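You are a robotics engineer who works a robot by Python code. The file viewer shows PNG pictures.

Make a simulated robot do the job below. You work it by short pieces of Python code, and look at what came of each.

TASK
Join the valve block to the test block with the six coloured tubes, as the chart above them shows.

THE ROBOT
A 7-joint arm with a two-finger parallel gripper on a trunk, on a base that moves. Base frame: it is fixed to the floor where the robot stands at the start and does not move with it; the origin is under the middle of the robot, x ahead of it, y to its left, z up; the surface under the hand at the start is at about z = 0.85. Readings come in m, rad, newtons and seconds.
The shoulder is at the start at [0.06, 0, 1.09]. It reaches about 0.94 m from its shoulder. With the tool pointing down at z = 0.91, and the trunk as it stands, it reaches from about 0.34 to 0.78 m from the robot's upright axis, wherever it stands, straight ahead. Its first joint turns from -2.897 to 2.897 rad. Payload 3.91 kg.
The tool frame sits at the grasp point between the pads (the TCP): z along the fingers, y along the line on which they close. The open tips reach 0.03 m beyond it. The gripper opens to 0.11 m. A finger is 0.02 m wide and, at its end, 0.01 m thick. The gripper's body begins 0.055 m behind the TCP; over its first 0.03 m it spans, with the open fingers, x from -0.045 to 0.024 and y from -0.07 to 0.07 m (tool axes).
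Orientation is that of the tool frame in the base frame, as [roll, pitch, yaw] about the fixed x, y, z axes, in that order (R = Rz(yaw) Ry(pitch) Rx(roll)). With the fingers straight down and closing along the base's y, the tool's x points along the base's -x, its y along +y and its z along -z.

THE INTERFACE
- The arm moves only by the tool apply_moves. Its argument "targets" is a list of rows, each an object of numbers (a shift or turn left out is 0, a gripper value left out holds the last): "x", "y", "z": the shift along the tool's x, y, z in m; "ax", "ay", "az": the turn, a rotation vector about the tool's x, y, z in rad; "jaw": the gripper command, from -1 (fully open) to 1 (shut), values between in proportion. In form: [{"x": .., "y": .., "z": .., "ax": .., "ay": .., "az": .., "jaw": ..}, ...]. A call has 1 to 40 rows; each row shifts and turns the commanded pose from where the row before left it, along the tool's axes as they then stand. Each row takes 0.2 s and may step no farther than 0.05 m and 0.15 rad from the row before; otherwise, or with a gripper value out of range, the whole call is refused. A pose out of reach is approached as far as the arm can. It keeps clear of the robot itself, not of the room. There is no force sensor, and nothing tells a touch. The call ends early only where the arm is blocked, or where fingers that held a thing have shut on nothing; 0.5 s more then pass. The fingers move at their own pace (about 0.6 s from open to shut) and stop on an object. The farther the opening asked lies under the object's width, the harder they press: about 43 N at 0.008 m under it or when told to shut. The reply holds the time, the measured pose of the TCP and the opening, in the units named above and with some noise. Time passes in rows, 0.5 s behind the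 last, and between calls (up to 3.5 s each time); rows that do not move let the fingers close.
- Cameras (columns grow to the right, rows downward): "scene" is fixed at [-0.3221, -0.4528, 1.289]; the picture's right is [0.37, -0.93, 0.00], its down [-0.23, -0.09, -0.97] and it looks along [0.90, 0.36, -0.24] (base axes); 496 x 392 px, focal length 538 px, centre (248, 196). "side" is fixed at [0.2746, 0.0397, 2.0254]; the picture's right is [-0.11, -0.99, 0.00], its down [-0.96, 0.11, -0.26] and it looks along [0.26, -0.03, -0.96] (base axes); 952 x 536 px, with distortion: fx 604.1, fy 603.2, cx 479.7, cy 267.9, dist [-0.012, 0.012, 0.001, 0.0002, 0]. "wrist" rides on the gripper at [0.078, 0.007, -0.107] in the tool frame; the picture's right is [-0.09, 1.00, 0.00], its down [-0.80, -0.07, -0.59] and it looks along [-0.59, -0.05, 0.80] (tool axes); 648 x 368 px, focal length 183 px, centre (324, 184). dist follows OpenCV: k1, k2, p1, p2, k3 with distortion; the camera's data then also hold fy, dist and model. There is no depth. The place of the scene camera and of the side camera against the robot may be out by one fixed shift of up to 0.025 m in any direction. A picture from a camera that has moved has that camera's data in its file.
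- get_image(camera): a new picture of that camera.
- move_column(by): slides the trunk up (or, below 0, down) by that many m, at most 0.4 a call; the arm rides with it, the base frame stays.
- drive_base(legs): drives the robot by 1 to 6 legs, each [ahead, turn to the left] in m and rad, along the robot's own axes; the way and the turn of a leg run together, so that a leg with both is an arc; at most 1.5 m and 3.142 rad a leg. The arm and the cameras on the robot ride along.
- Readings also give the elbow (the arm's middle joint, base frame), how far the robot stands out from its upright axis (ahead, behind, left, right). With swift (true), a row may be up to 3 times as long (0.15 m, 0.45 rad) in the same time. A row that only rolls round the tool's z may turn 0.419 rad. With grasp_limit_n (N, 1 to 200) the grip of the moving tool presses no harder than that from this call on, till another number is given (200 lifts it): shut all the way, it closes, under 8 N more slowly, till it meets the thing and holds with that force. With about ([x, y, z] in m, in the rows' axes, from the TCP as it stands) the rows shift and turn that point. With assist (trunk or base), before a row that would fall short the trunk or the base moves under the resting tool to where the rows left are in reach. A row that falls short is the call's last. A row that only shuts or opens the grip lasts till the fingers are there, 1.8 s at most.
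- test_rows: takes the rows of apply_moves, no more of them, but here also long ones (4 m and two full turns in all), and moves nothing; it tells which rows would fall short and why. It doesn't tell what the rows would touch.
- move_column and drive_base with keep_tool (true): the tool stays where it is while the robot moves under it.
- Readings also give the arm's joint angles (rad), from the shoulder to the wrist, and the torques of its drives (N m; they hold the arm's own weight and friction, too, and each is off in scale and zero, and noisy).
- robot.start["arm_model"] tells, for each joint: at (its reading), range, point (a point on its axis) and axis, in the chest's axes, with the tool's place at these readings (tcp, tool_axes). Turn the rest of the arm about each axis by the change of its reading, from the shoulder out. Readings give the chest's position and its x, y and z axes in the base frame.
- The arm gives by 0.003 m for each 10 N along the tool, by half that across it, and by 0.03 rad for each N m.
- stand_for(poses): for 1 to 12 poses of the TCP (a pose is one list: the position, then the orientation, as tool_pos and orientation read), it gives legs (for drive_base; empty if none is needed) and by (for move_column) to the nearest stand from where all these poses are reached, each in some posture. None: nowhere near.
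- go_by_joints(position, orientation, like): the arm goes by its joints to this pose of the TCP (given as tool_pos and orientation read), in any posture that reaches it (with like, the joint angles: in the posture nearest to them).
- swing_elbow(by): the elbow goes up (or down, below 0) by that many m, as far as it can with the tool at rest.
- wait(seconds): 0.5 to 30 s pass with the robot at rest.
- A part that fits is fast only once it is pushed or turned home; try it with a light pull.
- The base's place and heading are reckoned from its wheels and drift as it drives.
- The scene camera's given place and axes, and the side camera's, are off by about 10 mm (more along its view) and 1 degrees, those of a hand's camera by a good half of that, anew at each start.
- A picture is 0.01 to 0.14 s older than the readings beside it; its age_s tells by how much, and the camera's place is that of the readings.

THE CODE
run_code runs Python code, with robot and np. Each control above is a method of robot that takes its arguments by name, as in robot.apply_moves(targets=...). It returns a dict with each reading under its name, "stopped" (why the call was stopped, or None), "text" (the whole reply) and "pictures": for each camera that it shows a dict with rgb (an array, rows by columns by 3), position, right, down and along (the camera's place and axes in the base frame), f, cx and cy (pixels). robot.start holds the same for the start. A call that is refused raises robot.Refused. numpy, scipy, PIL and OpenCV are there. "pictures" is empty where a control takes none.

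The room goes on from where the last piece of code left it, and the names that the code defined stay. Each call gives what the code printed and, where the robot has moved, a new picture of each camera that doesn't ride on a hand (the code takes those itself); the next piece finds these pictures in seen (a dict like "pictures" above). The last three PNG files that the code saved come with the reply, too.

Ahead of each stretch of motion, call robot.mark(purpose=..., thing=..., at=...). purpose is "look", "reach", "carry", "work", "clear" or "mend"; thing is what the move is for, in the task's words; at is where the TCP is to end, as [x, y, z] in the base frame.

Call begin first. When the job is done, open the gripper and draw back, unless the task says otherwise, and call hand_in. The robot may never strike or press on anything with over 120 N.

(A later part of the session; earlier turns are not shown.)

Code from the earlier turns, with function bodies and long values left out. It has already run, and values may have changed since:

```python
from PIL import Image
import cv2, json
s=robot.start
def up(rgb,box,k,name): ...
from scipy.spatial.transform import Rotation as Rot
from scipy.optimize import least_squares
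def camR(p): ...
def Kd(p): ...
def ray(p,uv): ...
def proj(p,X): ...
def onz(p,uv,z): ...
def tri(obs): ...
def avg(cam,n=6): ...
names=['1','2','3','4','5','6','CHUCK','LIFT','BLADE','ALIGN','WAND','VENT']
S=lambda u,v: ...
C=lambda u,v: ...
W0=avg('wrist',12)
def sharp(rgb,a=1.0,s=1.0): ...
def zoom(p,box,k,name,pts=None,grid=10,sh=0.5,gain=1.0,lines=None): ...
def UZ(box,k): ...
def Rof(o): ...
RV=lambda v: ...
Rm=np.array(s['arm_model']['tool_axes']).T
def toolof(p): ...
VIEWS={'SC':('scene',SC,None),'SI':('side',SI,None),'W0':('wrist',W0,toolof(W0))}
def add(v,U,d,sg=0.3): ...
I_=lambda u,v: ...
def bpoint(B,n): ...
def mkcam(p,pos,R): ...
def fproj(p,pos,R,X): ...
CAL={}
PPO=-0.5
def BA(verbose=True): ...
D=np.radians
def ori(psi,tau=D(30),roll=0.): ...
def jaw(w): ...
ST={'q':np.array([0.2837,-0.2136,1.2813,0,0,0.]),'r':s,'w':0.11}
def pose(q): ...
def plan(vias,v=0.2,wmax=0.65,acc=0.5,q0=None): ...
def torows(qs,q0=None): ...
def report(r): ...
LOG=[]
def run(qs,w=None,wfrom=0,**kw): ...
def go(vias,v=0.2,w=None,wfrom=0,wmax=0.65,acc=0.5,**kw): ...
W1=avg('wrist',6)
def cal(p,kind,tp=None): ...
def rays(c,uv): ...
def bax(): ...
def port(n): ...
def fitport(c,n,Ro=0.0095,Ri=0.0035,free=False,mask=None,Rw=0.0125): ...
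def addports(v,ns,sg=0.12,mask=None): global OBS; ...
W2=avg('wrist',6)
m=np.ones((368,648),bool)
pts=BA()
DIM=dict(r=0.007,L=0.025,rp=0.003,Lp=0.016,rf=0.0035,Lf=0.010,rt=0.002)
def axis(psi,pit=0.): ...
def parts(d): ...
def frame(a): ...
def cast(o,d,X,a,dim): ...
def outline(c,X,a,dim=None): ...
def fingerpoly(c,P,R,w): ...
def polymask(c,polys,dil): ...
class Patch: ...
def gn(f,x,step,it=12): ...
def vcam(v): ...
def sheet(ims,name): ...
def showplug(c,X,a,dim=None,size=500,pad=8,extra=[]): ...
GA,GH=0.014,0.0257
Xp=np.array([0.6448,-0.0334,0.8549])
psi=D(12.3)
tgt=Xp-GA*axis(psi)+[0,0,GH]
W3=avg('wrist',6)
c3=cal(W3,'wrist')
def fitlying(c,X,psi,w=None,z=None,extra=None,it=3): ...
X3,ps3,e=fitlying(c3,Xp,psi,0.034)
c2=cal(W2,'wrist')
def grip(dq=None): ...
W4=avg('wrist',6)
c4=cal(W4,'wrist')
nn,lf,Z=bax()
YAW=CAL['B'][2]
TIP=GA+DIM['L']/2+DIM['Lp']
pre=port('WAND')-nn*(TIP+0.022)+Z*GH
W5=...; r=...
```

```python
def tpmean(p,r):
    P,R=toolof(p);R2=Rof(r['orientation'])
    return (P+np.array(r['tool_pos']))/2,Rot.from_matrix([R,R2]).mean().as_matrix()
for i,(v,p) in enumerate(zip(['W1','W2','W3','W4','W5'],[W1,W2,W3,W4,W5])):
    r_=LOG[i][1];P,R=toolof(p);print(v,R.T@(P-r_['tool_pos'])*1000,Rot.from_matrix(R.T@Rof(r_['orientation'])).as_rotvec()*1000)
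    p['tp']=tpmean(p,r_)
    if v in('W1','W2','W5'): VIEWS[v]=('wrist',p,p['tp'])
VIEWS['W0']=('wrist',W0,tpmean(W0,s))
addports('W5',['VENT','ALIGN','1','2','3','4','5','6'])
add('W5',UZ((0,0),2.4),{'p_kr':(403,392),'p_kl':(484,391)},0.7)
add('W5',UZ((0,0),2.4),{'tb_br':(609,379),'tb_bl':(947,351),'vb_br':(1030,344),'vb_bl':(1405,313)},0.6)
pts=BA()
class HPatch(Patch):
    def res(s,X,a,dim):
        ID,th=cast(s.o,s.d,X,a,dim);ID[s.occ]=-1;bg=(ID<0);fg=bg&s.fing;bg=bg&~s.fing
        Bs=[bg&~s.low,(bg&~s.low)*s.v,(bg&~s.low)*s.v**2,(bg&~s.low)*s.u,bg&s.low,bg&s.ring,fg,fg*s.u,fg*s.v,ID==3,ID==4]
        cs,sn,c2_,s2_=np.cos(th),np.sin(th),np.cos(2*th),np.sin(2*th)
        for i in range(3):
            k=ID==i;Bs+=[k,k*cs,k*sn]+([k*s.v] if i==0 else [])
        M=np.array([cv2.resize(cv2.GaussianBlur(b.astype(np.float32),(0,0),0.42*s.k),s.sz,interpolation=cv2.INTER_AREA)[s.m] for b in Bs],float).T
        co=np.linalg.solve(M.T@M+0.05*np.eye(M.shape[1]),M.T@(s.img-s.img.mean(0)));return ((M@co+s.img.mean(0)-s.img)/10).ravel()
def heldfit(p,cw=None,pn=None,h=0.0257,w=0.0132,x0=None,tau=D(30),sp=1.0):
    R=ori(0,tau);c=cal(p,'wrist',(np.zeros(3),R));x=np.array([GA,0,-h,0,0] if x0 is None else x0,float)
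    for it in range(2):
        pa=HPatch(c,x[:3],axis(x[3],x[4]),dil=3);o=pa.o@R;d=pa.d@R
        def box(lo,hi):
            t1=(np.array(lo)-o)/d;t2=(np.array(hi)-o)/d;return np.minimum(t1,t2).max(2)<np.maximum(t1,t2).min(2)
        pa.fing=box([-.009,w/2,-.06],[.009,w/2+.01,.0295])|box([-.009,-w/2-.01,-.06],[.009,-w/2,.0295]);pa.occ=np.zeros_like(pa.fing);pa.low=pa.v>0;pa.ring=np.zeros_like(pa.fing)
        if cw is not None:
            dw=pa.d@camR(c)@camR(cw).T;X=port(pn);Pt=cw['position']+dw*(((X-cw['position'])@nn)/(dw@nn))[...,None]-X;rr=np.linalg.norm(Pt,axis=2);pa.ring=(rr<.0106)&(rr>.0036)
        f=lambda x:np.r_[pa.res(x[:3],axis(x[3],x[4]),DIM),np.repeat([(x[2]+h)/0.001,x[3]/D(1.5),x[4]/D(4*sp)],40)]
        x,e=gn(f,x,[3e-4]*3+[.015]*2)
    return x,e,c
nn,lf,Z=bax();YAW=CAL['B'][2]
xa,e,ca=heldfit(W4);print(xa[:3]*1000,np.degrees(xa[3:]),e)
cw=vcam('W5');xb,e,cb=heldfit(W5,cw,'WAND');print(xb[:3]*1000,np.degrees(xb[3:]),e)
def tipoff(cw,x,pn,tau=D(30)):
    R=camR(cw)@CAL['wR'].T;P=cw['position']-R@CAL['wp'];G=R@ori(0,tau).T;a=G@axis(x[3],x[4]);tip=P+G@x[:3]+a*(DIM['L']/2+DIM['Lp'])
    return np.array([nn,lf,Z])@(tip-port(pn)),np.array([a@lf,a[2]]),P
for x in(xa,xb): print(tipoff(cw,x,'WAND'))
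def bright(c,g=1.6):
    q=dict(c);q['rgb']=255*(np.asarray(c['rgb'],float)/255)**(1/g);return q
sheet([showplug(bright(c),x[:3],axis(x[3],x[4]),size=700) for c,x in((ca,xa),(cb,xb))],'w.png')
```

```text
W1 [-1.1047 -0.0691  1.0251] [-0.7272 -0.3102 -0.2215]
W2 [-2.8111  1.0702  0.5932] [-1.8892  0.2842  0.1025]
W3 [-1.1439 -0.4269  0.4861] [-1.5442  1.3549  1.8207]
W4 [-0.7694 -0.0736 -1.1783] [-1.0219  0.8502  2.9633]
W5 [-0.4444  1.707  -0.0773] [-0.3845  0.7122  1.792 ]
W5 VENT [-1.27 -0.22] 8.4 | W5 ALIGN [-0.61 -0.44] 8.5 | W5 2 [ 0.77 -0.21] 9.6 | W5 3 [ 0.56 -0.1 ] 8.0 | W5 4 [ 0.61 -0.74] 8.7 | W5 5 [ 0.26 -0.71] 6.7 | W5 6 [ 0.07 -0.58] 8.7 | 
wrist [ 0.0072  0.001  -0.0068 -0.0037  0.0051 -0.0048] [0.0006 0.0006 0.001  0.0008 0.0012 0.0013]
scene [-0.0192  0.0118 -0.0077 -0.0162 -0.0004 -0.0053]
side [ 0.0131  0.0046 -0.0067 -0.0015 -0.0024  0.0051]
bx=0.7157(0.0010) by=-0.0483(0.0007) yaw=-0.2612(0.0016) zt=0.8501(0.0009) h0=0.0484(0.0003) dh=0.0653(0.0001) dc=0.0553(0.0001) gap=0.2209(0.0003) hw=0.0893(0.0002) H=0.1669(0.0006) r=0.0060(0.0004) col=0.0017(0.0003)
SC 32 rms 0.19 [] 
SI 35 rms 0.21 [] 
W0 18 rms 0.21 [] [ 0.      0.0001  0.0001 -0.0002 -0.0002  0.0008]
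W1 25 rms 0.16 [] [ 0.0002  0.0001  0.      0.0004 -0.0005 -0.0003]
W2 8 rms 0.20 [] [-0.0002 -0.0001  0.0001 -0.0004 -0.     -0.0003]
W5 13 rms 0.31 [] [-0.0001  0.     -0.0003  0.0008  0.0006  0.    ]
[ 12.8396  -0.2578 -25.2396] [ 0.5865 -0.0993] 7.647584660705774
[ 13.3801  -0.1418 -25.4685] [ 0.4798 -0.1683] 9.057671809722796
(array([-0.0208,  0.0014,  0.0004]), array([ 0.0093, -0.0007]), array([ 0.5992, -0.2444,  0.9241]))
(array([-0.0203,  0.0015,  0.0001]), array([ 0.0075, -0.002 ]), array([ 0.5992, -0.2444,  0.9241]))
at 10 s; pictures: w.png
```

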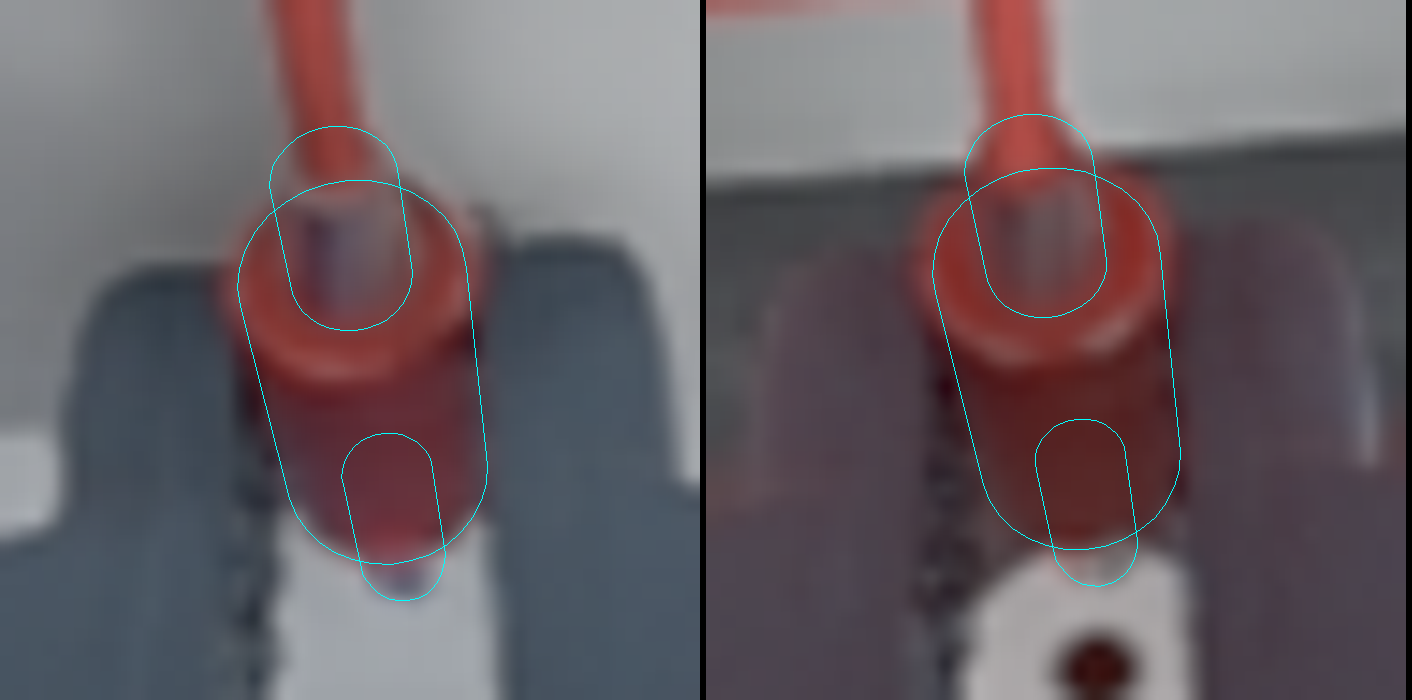

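```python
DIM['r']=0.0068
def snap(n=4):
    p=avg('wrist',n);p['tp']=tpmean(p,ST['r']);return p
def handmask(c,w):
    m=polymask(c,fingerpoly(c,*c['tp'],w),1)
    m|=polymask(c,[np.array([[203,223],[443,208],[468,246],[520,340],[520,368],[130,368],[130,340],[178,258.]])],1)
    return m
def locate(p,ns,w=0.013,x=None,verbose=True,excl=None):
    P0_,R0_=p['tp'];c=cal(p,'wrist',p['tp']);m=handmask(c,w)
    if excl is not None: m|=excl
    if x is not None: m|=polymask(c,outline(cal(p,'wrist',(np.zeros(3),ori(0))),x[:3],axis(x[3],x[4])),1)
    ob=[]
    for n in ns:
        uv=proj(c,port(n))[0]
        if not(0<uv[0]<647 and 0<uv[1]<367) or (port(n)-c['position'])@c['along']<0.03 or m[int(uv[1]),int(uv[0])]: continue
        f=fitport(c,n,0.0106,0.0036,mask=~m)
        if f is not None and f[3]<14 and f[2][0]>50: ob.append((n,f[0],f[3]))
    def res(d):
        P=P0_+d[:3];R=RV(d[3:])@R0_
        return np.r_[((fproj(p,P+R@CAL['wp'],R@CAL['wR'],np.array([port(o[0]) for o in ob]))+PPO-np.array([o[1] for o in ob]))/np.array([0.1+0.25*(abs(o[1][0]-324)/250)**2 for o in ob])[:,None]).ravel(),d[:3]/0.0006,d[3:]/0.0015]
    d=least_squares(res,np.zeros(6),x_scale=1e-3,loss='soft_l1',f_scale=2).x if ob else np.zeros(6)
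    if verbose: print('ports',[(o[0],round(o[2])) for o in ob],'shift',(d*1000).round(1),'res',res(d)[:-6].round(1) if ob else None)
    return cal(p,'wrist',(P0_+d[:3],RV(d[3:])@R0_))
def shift(d,v=0.04,dang=(0,0,0),**kw):
    q=ST['q'].copy();q[:3]+=np.array(d)@np.array([nn,lf,Z]);q[3:]+=dang;return go([q],v=v,acc=0.3,**kw)
robot.mark(purpose='work',thing='red tube',at=(ST['q'][:3]+nn*0.037).tolist())
r=shift([0.018,-0.0015,-0.0002])
W6=snap();cw=locate(W6,names,x=xb);xc,e,cb=heldfit(W6,cw,'WAND',x0=xb);print(xc[:3]*1000,np.degrees(xc[3:]),e)
for x in(xa,xb,xc): print(tipoff(cw,x,'WAND'))
sheet([showplug(bright(cb),xc[:3],axis(xc[3],xc[4]),size=700),zoom(bright(avg('scene',4)),(310,230,380,290),12,None)],'w.png')
```

```text
t 11.0 pos [0.6137, -0.251, 0.9232] err mm [-1.7 -0.4 -1. ] rot mrad [ 2.1 -1.  -1.7] w 0.012 stopped None
   q [-2.025, -0.934, -2.206, 1.822, -1.497, 0.517, 0.958] tq [-0.43, 19.32, 6.8, -4.65, -0.19, -0.36, -0.12] elbow [0.2284, -0.2727, 1.298] chest [-0.0001, -0.0004, 1.0901]
ports [('2', 9), ('3', 7), ('4', 9), ('5', 7), ('6', 7), ('ALIGN', 7), ('VENT', 7)] shift [ 0.5  0.3  0.4  1.2 -0.1  0.4] res [-0.1  0.1 -0.6  0.1  0.  -0.1  0.5  0.   0.2 -0.1 -0.1  0.3  0.3 -0.1]
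[ 12.7395  -0.076  -25.3206] [0.5815 0.211 ] 5.428034415266642
(array([-0.0035, -0.0004, -0.0002]), array([0.0103, 0.0001]), array([ 0.6154, -0.2507,  0.9236]))
(array([-0.003 , -0.0004, -0.0004]), array([ 0.0084, -0.0012]), array([ 0.6154, -0.2507,  0.9236]))
(array([-0.0036, -0.0002, -0.0001]), array([0.0102, 0.0055]), array([ 0.6154, -0.2507,  0.9236]))
at 11 s; pictures: scene, side, w.png
```

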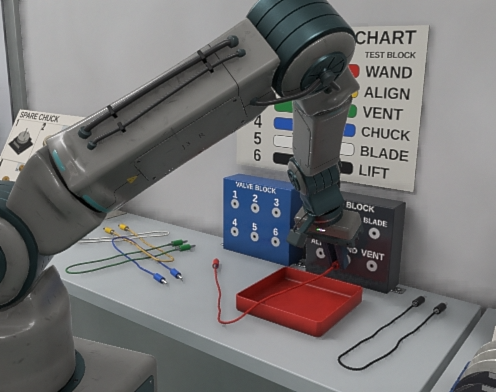

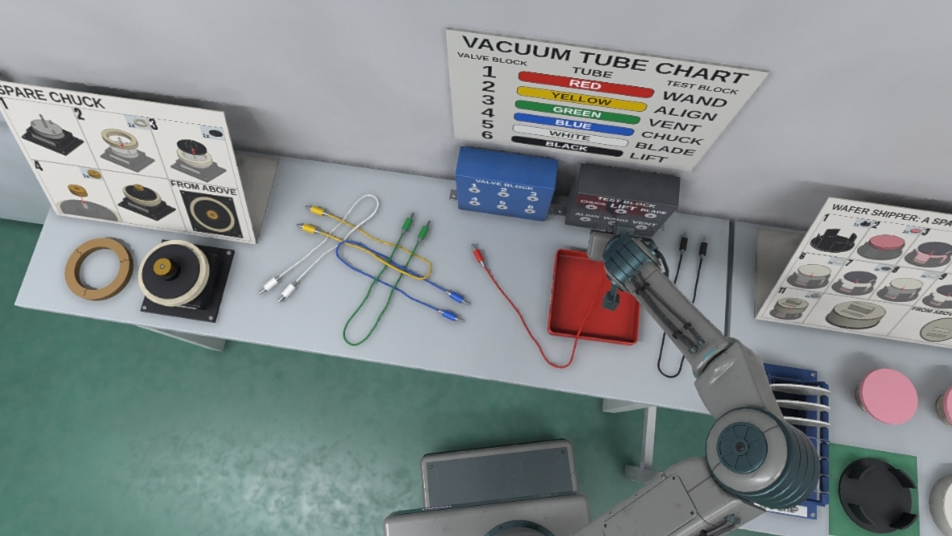

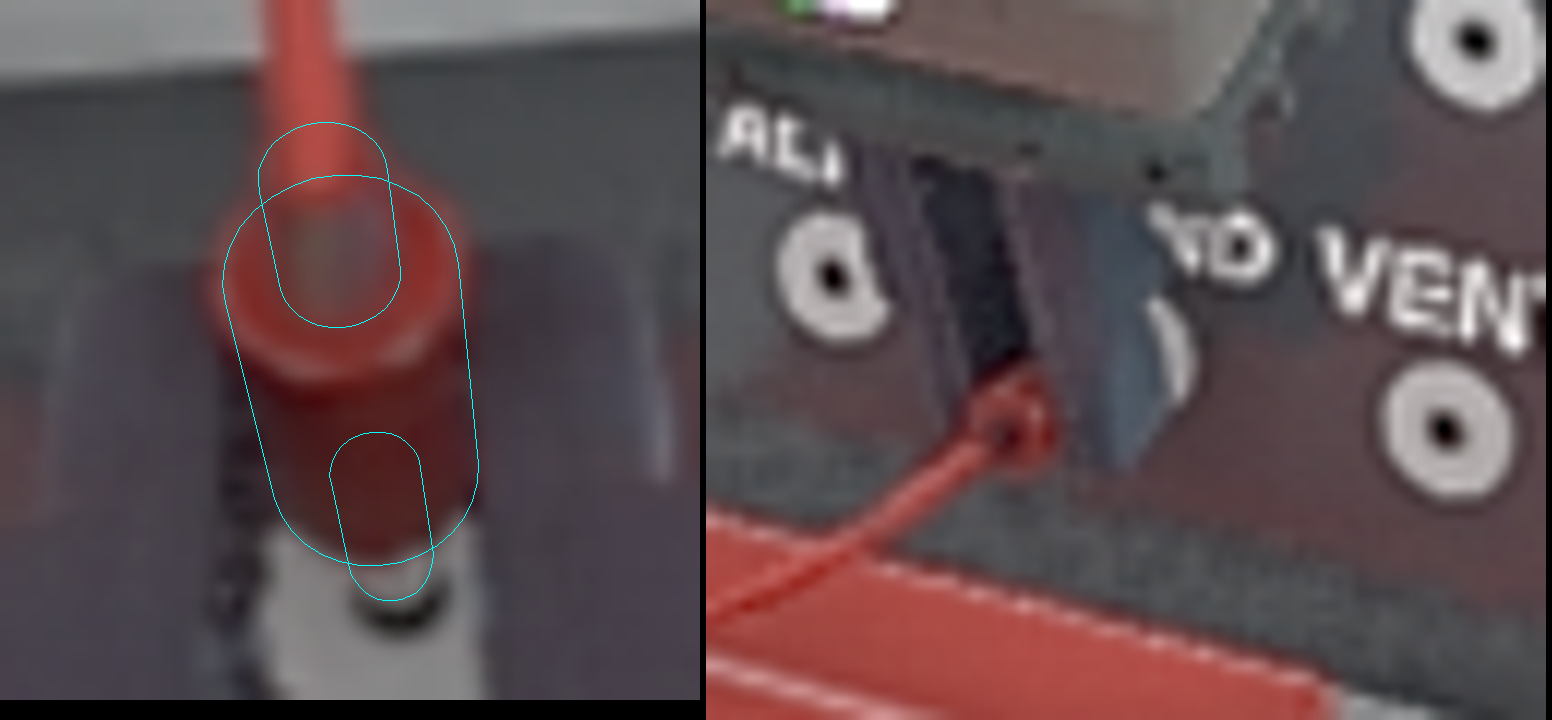

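```python
def meas(pn,x0,show='w.png',h=0.0257):
    p=snap();cw=locate(p,[n for n in names if n!=pn and n not in DONE],x=x0);x,e,cb=heldfit(p,cw,pn,x0=x0,h=h)
    o,a,P=tipoff(cw,x,pn);o0=tipoff(cw,x0,pn)[0]
    print('held',(x[:3]*1000).round(1),np.degrees(x[3:]).round(1),'e %.1f'%e,'TIP',(o*1000).round(1),'(as gripped',(o0*1000).round(1),') ang',np.degrees(a).round(1),'tcp-cmd',(np.array([nn,lf,Z])@(P-ST['q'][:3])*1000).round(1))
    im=showplug(bright(cb),x[:3],axis(x[3],x[4]),size=520)
    if show: sheet([im,zoom(bright(cb),(302,143,342,183),13,None,sh=0)],show)
    return dict(p=p,cw=cw,x=x,o=o,o0=o0,a=a,P=P,im=im)
DONE=[]
r=shift([0.0205,0.0002,0.0002],v=0.025)
M=meas('WAND',xc)
```

```text
t 12.5 pos [0.6304, -0.2542, 0.9247] err mm [-4.8  1.5  0.3] rot mrad [ 4.4  7.7 -0.7] w 0.012 stopped None
   q [-2.046, -0.974, -2.19, 1.751, -1.442, 0.557, 0.88] tq [0.28, 21.04, 8.46, -9.58, -1.15, -1.55, 0.01] elbow [0.2373, -0.2787, 1.2846] chest [-0.0009, -0.0007, 1.0891]
ports [('2', 10), ('3', 7), ('5', 8), ('6', 8), ('ALIGN', 8), ('VENT', 6)] shift [ 0.3  0.3 -1.5  0.5  0.3  0.8] res [ 0.1  0.  -0.5  0.   0.5 -0.2  0.1 -0.2 -0.4  0.1  0.5 -0.2]
held [ 12.4  -0.2 -25.1] [ 0.1 -0.6] e 5.9 TIP [11.7 -0.2 -0.4] (as gripped [12.1  0.2 -0.2] ) ang [ 0.1 -1.1] tcp-cmd [-4.4  0.1 -0.5]
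at 12 s; pictures: scene, side, w.png
```

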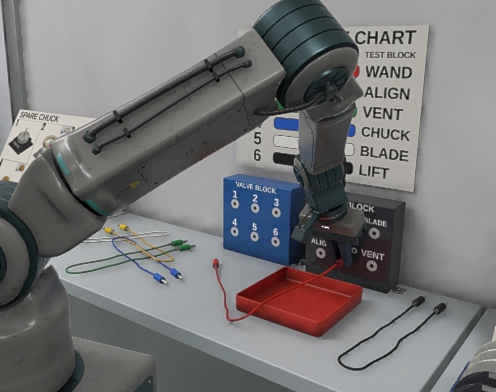

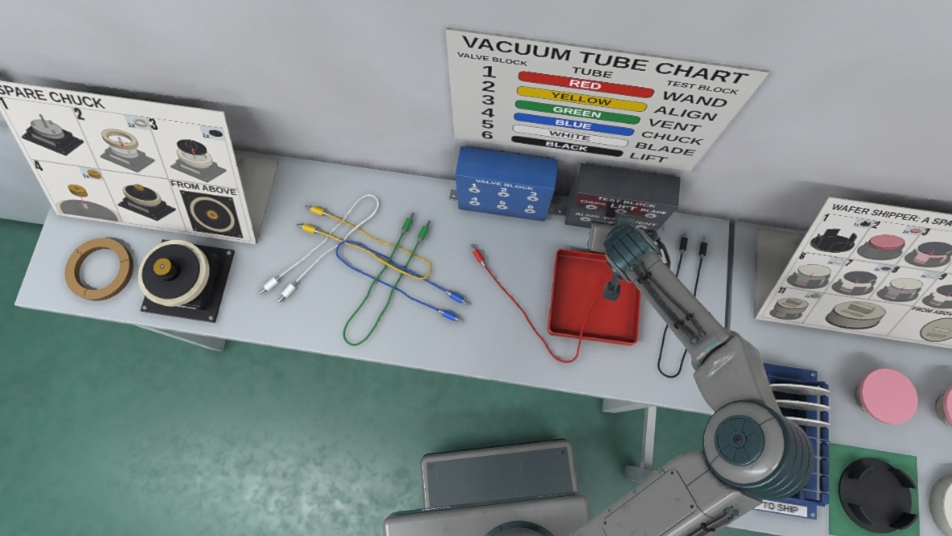

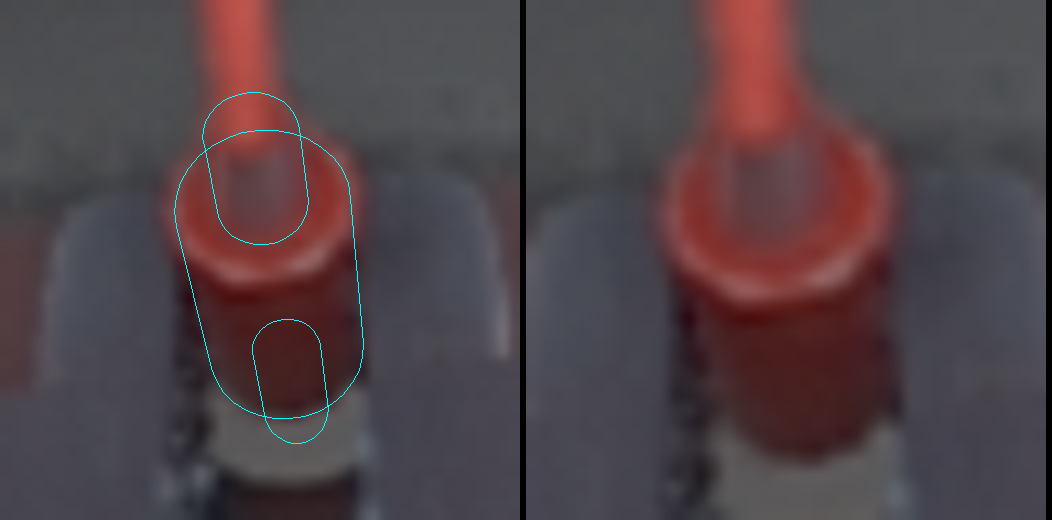

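```python
AM=s['arm_model']
def fk(q,chest=(0,0,1.09)):
    R=np.eye(3);t=np.zeros(3);ps=[];ax=[]
    for i in range(7):
        p=R@AM['point'][i]+t;a=R@AM['axis'][i];a/=np.linalg.norm(a);ps.append(p+chest);ax.append(a)
        G=RV(a*(q[i]-AM['at'][i]));R=G@R;t=G@(t-p)+p
    return R@AM['tcp']+t+chest,R@Rm,np.array(ps),np.array(ax)
def force(r,r0):
    P,R,ps,ax=fk(r['joint angles'],r['chest position']);X=P+R@[0,0,0.029]
    J=np.cross(ax,X-ps);d=np.array(r['joint torques'])-r0['joint torques'];w=np.array([1,.7,1,1.2,3,3,3])
    return (np.array([nn,lf,Z])@np.linalg.lstsq(J*w[:,None],d*w,rcond=None)[0]).round(1)
rfree=LOG[-2][1];print('force',force(r,rfree))
r=shift([0.0045,0,0],v=0.015);print('force',force(r,rfree))
M=meas('WAND',xc)
```

```text
force [10.6 -1.9  1.2]
t 13.3 pos [0.6343, -0.2553, 0.9237] err mm [-5.3  1.6 -0.7] rot mrad [ 5.2 10.6 -1.7] w 0.012 stopped None
   q [-2.051, -0.981, -2.19, 1.738, -1.436, 0.564, 0.871] tq [-1.3, 21.5, 9.46, -10.46, -1.39, -2.11, 0.02] elbow [0.2396, -0.2757, 1.2829] chest [-0.001, -0.0008, 1.0891]
force [14.  -0.7  1.2]
ports [('3', 8), ('5', 8), ('6', 8), ('ALIGN', 7), ('VENT', 7)] shift [ 0.1 -0.2  0.   0.2  0.   0.8] res [-0.2 -0.   0.4 -0.1  0.2 -0.2 -0.4  0.2  0.2 -0. ]
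held [ 12.7  -0.2 -25.2] [-0.  -0.2] e 6.0 TIP [15.5 -0.2 -0.3] (as gripped [15.6  0.2 -0.2] ) ang [ 0.1 -0.8] tcp-cmd [-5.5  0.2 -0.6]
at 13 s; pictures: scene, side, w.png
```

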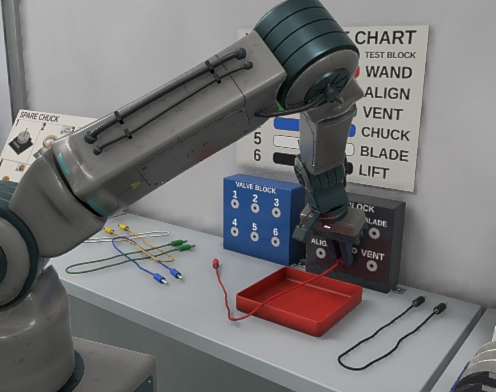

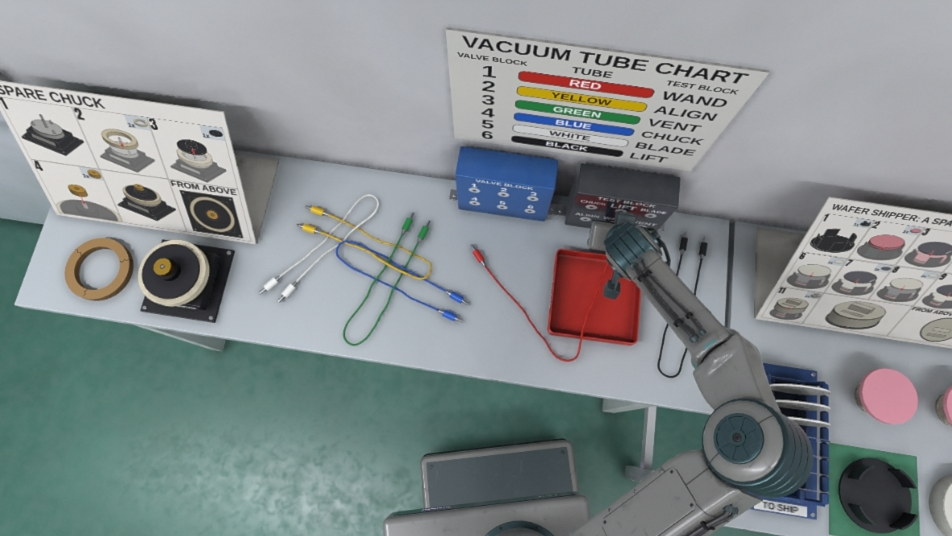

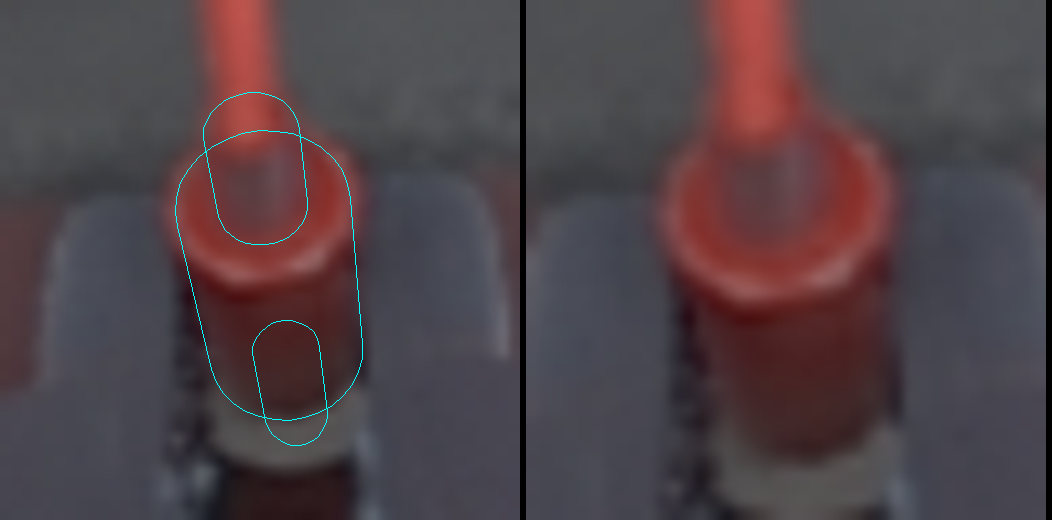

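```python
r=shift([0.0035,0,0],v=0.015);print('force',force(r,rfree))
M=meas('WAND',xc)
```

```text
t 14.2 pos [0.6344, -0.2553, 0.9239] err mm [-8.6  2.5 -0.5] rot mrad [ 5.1 13.8 -0.2] w 0.012 stopped None
   q [-2.053, -0.986, -2.185, 1.73, -1.424, 0.574, 0.855] tq [-2.25, 22.12, 10.63, -13.38, -2.01, -3.24, 0.0] elbow [0.2403, -0.2774, 1.2831] chest [-0.0015, 0.0001, 1.0888]
force [22.6 -0.6  0.2]
ports [('3', 8), ('5', 7), ('6', 8), ('ALIGN', 7), ('VENT', 7)] shift [ 0.5 -0.3 -0.2  1.   0.1  0.3] res [-0.5  0.1  0.5 -0.   0.3 -0.1 -0.5  0.2  0.4 -0.2]
held [ 12.5  -0.2 -25.1] [-0.1 -0.1] e 5.9 TIP [15.3 -0.3 -0.2] (as gripped [15.5  0.2 -0.3] ) ang [-0. -1.] tcp-cmd [-8.8  0.2 -0.4]
at 14 s; pictures: scene, side, w.png
```

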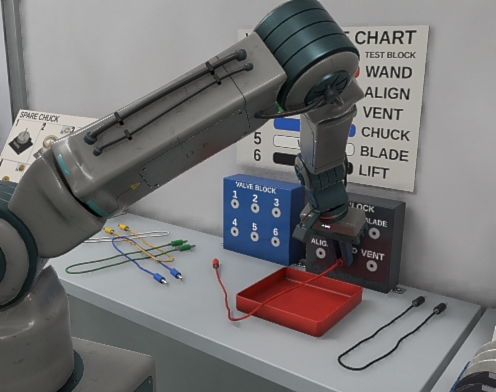

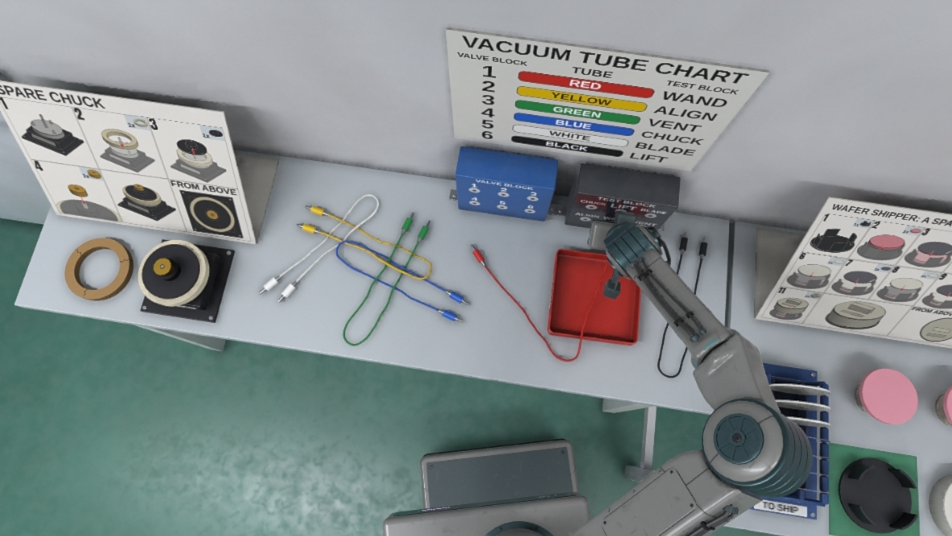

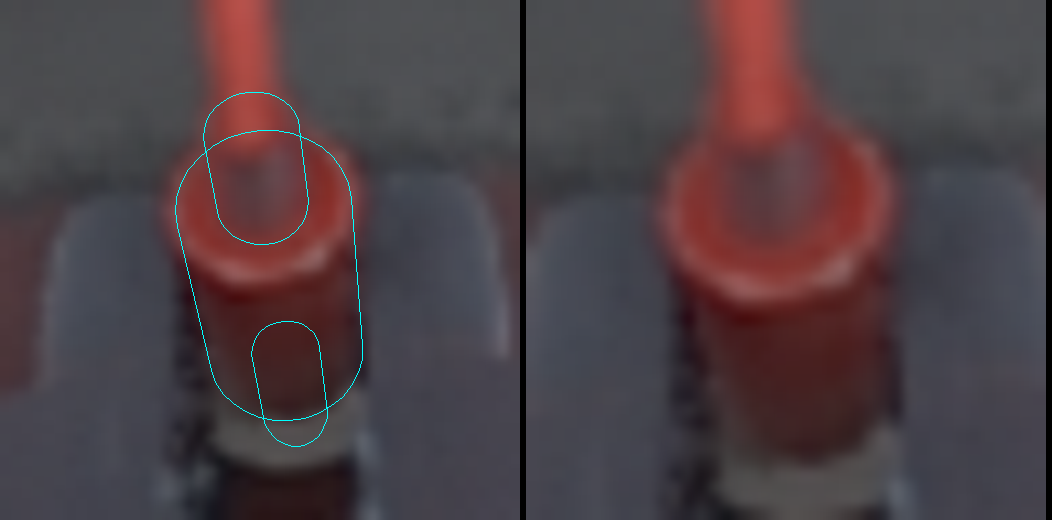

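```python
r=shift([-0.0103,0,0],v=0.03);print('force',force(r,rfree))
M=meas('WAND',xc)
SIa=avg('side',6);ci=cal(SIa,'side')
for n in('p_kl','p_kr'):
    X,ps,e=fitlying(ci,CAL['pts'][n],D(-18),z=0.855);print(n,X,np.degrees(ps),e)
    X,ps,e=fitlying(vcam('W5'),X,ps,z=0.855);print(n,X,np.degrees(ps),e)
    X,ps,e=fitlying(vcam('W1'),X,ps,z=0.855);print(n,X,np.degrees(ps),e)
```

```text
t 15.2 pos [0.6341, -0.2552, 0.9234] err mm [ 1.1 -0.1 -1. ] rot mrad [ 2.8  1.9 -2.7] w 0.012 stopped None
   q [-2.047, -0.972, -2.194, 1.752, -1.459, 0.55, 0.897] tq [0.46, 20.96, 7.48, -4.35, -0.18, -0.53, -0.04] elbow [0.2365, -0.277, 1.2863] chest [0.0013, 0.0001, 1.0887]
force [-2.6  0.1  3.7]
ports [('3', 7), ('5', 7), ('6', 7), ('ALIGN', 6), ('VENT', 6)] shift [ 0.1 -0.4  0.1 -0.   0.2  1.4] res [-0.4 -0.1  0.6 -0.2  0.3 -0.3 -0.6  0.2  0.3  0.1]
held [ 12.5  -0.2 -25.2] [-0.  -0.2] e 5.5 TIP [15.3 -0.2 -0.2] (as gripped [15.5  0.3 -0.2] ) ang [-0.  -0.2] tcp-cmd [ 1.1  0.2 -0.8]
p_kl [ 0.6139 -0.4072  0.855 ] -20.04317878775941 5.144140572447747
p_kl [ 0.6133 -0.4072  0.855 ] -20.50970620950677 7.516494433887254
p_kl [ 0.6133 -0.4071  0.855 ] -20.86564778575974 5.783075976413992
p_kr [ 0.5991 -0.4446  0.855 ] -20.58617245024762 4.277928006058423
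p_kr [ 0.5987 -0.4449  0.855 ] -20.943854143666034 8.033156557237572
p_kr [ 0.5988 -0.4446  0.855 ] -21.05405000679746 5.746891929418355
at 15 s; pictures: scene, side, w.png
```

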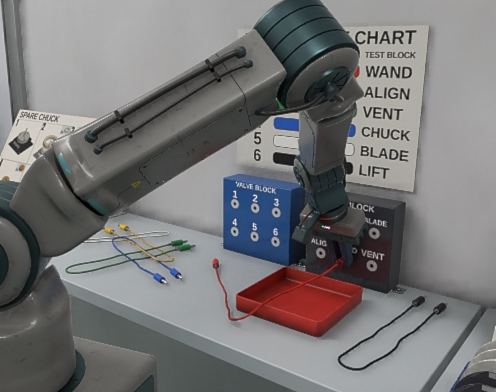

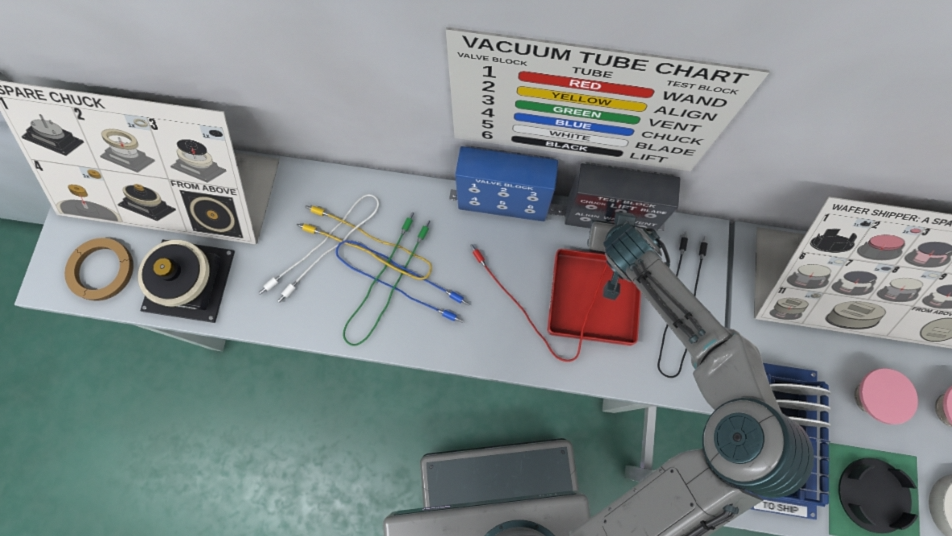

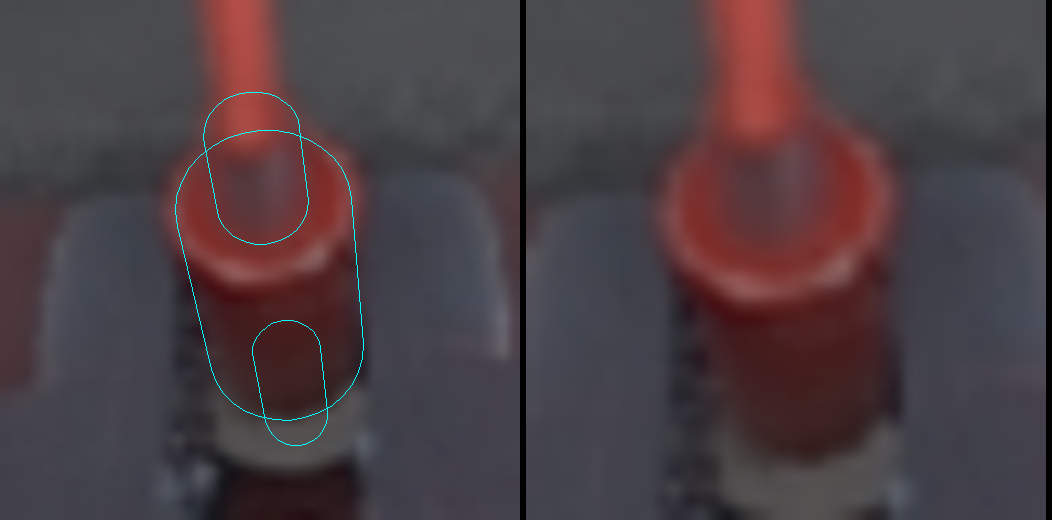

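```python
DONE.append('WAND');GA=0.0148;T30=D(30)
def release(w=0.034):
    q=ST['q'];robot.mark(purpose='clear',thing=ST.get('thing','red tube'),at=(q[:3]-nn*0.025+Z*0.035).tolist())
    return run([q.copy()],w=w)
def graspq(X,psi,tau=T30): return np.r_[X-GA*axis(psi)+[0,0,GH],psi,tau,0]
def above(g,d=0.05): return np.r_[g[:3]+Z*d-axis(g[3])*d*0.3,g[3:]]
def atplug(X,psi,w=0.034,name='w.png',extra=None):
    p=snap();c=cal(p,'wrist',p['tp']);X2,ps,e=fitlying(c,X,psi,w,extra=extra);g=graspq(X2,ps)
    P,R=p['tp'];d=g[:3]-P;dpsi=(ps-np.arctan2(R[1,2],R[0,2])+np.pi)%(2*np.pi)-np.pi
    print('plug',X2,'%.1f deg e %.1f'%(np.degrees(ps),e),'corr(a,l,z) mm',(frame(axis(ps)).T@d*1000).round(1),'dpsi %.1f'%np.degrees(dpsi))
    sheet([showplug(bright(c,1.3),X2,axis(ps),size=520,pad=20),zoom(c,(60,0,590,260),2,None)],name);ST['p']=p
    return np.r_[d,dpsi]
release()
Xp=np.array([0.6135,-0.4072,0.8549]);psi=D(-20.6);g=graspq(Xp,psi);q=ST['q']
robot.mark(purpose='reach',thing='black tube',at=g[:3].tolist());ST['thing']='black tube'
r=go([np.r_[q[:3]-nn*0.02+Z*0.032,q[3:]],np.r_[q[:3]-nn*0.025+Z*0.035-lf*0.07,D(-18),T30,0],above(g,0.04),g],v=0.15)
dq=atplug(Xp,psi)
c=cal(ST['p'],'wrist',ST['p']['tp']);Xw=port('WAND')-nn*DIM['L']/2
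ci=cal(avg('side',6),'side');cs=cal(avg('scene',6),'scene')
sheet([showplug(bright(k,1.4),Xw,nn,size=500,pad=8) for k in(c,ci,cs)],'w2.png')
```

```text
t 15.8 pos [0.6339, -0.2553, 0.9233] err mm [ 0.9 -0.2 -1.1] rot mrad [ 2.1 -1.  -3.7] w 0.0342 stopped None
   q [-2.047, -0.972, -2.194, 1.752, -1.461, 0.548, 0.899] tq [0.15, 20.12, 7.09, -4.75, -0.18, -0.34, -0.03] elbow [0.2365, -0.277, 1.2863] chest [0.0011, 0.0002, 1.0887]
t 18.4 pos [0.5986, -0.402, 0.8813] err mm [-1.  -0.   0.7] rot mrad [ 2.  -1.2  3.2] w 0.0341 stopped None
   q [-1.878, -1.141, -2.208, 1.546, -1.365, 0.538, 0.581] tq [0.81, 21.66, 7.19, -3.91, -0.16, -0.51, -0.1] elbow [0.1946, -0.3286, 1.2289] chest [0.0009, 0.0003, 1.0891]
plug [ 0.6143 -0.4077  0.8549] -21.2 deg e 8.5 corr(a,l,z) mm [ 1.7  0.1 -0.9] dpsi -1.0
at 18 s; pictures: scene, side, w.png, w2.png
```

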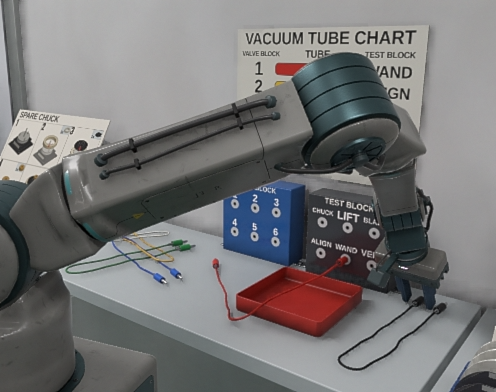

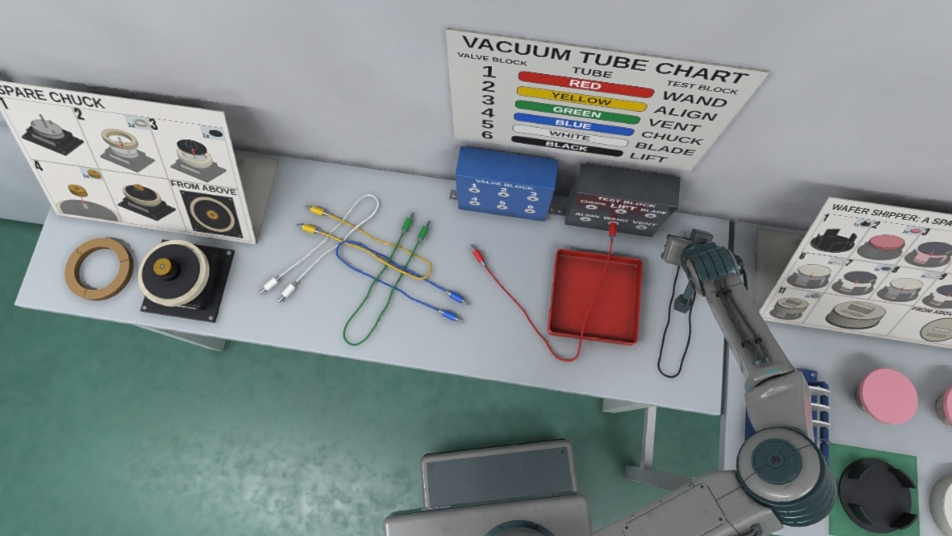

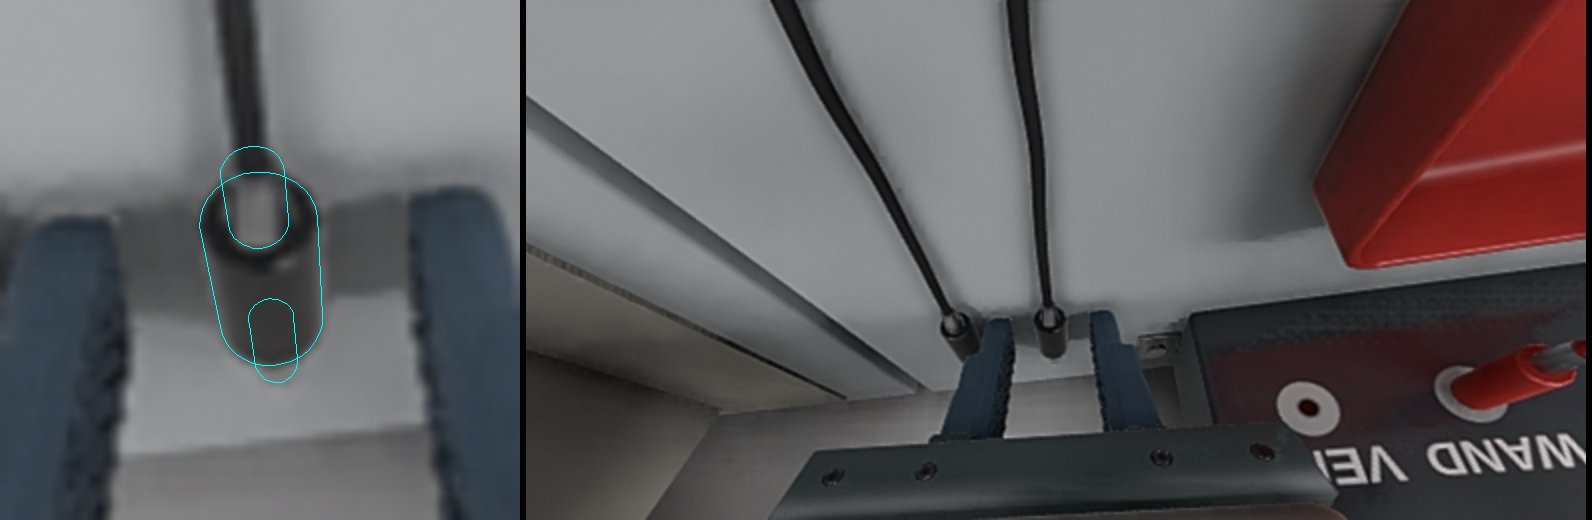

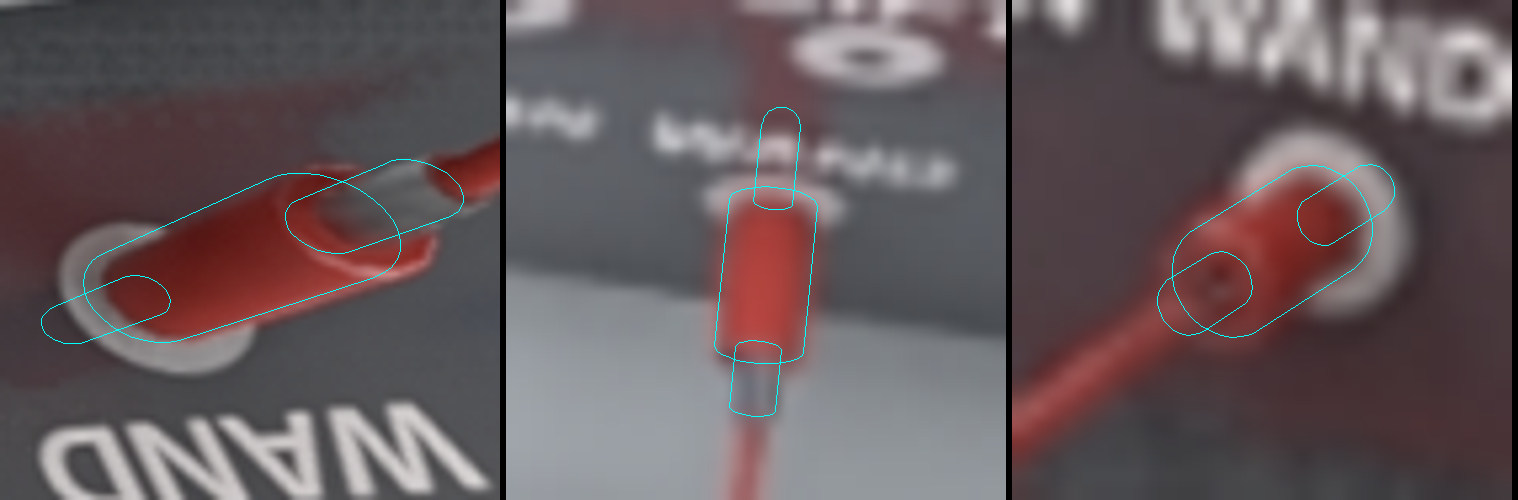

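```python
Wred=ST['p']
def preq(pn,gap=0.008,x=None):
    x=np.array([GA,-0.0002,-0.0253,0,0]) if x is None else x
    return np.r_[port(pn)-nn*(x[0]+DIM['L']/2+DIM['Lp']+gap)-lf*x[1]-Z*x[2],YAW,T30,0]
def off(q,n=0,l=0,z=0,psi=None):
    q=np.array(q,float);q[:3]+=nn*n+lf*l+Z*z
    if psi is not None: q[3]=D(psi)
    return q
def take(dq):
    r=grip(dq);assert 0.0105<r['width']<0.0135,r['width']
    p=snap();x,e,c=heldfit(p);print('held',(x[:3]*1000).round(1),np.degrees(x[3:]).round(1),e);return x
dq[:3]-=axis(psi)*0.0008
xh=take(dq)
pre=preq('6',x=xh);q=ST['q']
robot.mark(purpose='carry',thing='black tube',at=pre[:3].tolist())
r=go([off(q,-0.04,0.01,0.065,-18),off(pre,-0.025,0.19,0.065),off(pre,-0.018,0.04,0.025),pre],v=0.17);rfree=r
M=meas('6',xh)
```

```text
t 19.1 pos [0.5991, -0.4044, 0.8812] err mm [-1.4 -2.2  1.5] rot mrad [-1.4  0.1  0.3] w 0.0123 stopped None
   q [-1.887, -1.134, -2.22, 1.545, -1.377, 0.534, 0.614] tq [-1.63, 19.3, 7.6, -3.03, 0.24, -0.48, -0.09] elbow [0.1989, -0.3265, 1.2286] chest [-0.0009, -0.0007, 1.09]
held [ 14.9  -0.1 -25.7] [-0.2  1.7] 8.206443954009226
t 24.8 pos [0.6515, -0.0891, 0.9242] err mm [-0.6 -0.7  0. ] rot mrad [-2.   1.2 -1.7] w 0.0123 stopped None
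   q [-2.299, -0.97, -2.126, 1.864, -1.681, 0.733, 1.374] tq [0.38, 19.8, 7.77, -3.92, -0.44, -0.09, -0.03] elbow [0.3, -0.2226, 1.287] chest [-0.0004, -0.0008, 1.0903]
ports [('4', 7), ('5', 7), ('LIFT', 8), ('BLADE', 6), ('ALIGN', 8), ('VENT', 6)] shift [ 0.6  0.4 -0.3  0.6  0.3  0.4] res [-0.1  0.2  0.1 -0.   0.5  0.1  0.2  0.2 -0.1 -0.3 -0.1 -0.2]
held [ 15.   -0.4 -25.9] [-0.3  1.2] e 7.8 TIP [-7.2 -0.3 -0.3] (as gripped [-7.3  0.1  0.1] ) ang [-0.3  1.2] tcp-cmd [ 0.7  0.2 -0.7]
at 25 s; pictures: scene, side, w.png
```

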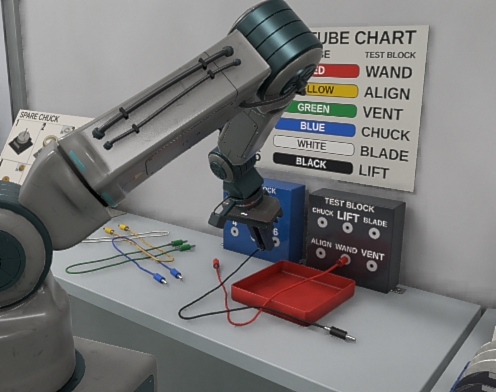

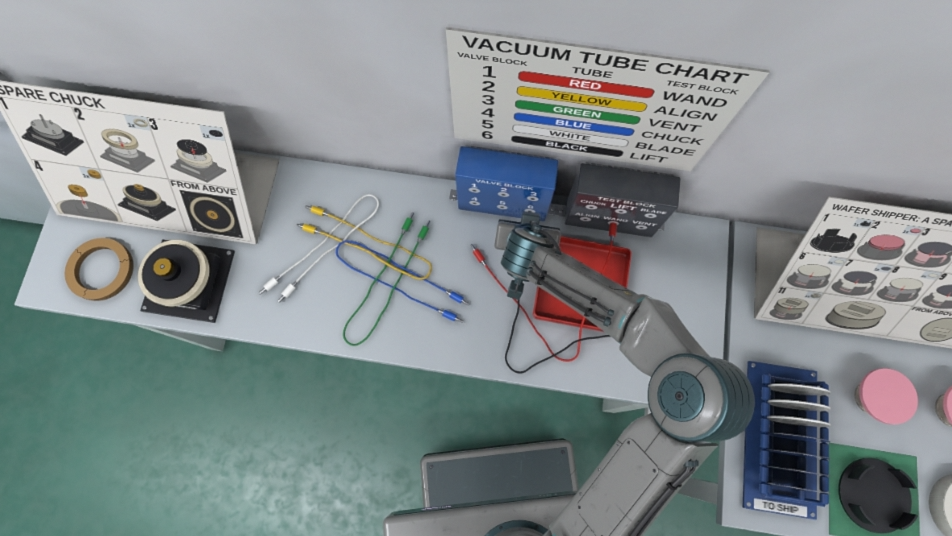

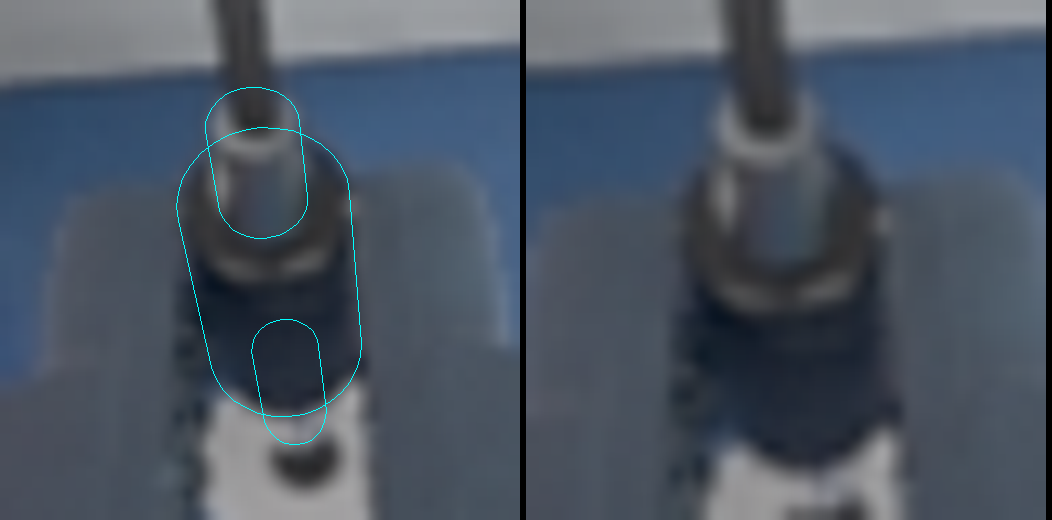

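```python
def push(M,pn,depth=0.016,lag=0.008):
    o=(M['o']+M['o0'])/2;e=np.array([nn,lf,Z])@(M['P']-ST['q'][:3]);q=ST['q'].copy()
    robot.mark(purpose='work',thing=ST['thing'],at=(M['P']+nn*(depth-o[0])).tolist())
    a=off(q,max(-o[0]-0.002,0.001),-o[1]-0.0001,-o[2]-0.0001);b=off(q,depth-o[0]+e[0]+lag,-o[1]-0.0001,-o[2]-0.0001)
    r=go([a,b],v=0.025,acc=0.3);print('force',force(r,rfree));return meas(pn,M['x'])
def pull(M,pn):
    e=nn@(M['P']-ST['q'][:3]);r=shift([e-0.0014,0,0],v=0.03);print('force',force(r,rfree));return meas(pn,M['x'])
M=push(M,'6')
SIa=avg('side',4);SCa=avg('scene',4)
sheet([zoom(SIa,(460,200,700,400),4,None),zoom(SCa,(170,240,380,360),4,None)],'s.png')
```

```text
t 26.7 pos [0.6746, -0.0952, 0.9221] err mm [-8.4  1.4 -2.1] rot mrad [-0.9 15.4 -6.2] w 0.0123 stopped None
   q [-2.33, -1.018, -2.124, 1.756, -1.613, 0.759, 1.265] tq [-0.65, 21.83, 9.68, -11.31, -2.45, -1.85, -0.07] elbow [0.3117, -0.2206, 1.2716] chest [-0.0018, 0.0003, 1.09]
force [18.8  3.1 -1.4]
ports [('1', 4), ('4', 7), ('5', 6), ('LIFT', 8), ('BLADE', 7), ('ALIGN', 8), ('VENT', 6)] shift [0.8 0.3 0.9 1.6 0.4 0.8] res [-0.7  0.6  0.5 -0.1  0.2 -0.1  0.3  0.   0.3  0.1 -0.3 -0.2  0.   0.2]
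held [ 14.4  -0.4 -25.4] [-0.4  1. ] e 7.3 TIP [16.3 -0.3 -0.3] (as gripped [16.9 -0.3 -0.6] ) ang [-0.7  0.2] tcp-cmd [-6.8  0.4 -0.4]
at 27 s; pictures: scene, side, w.png, s.png
```

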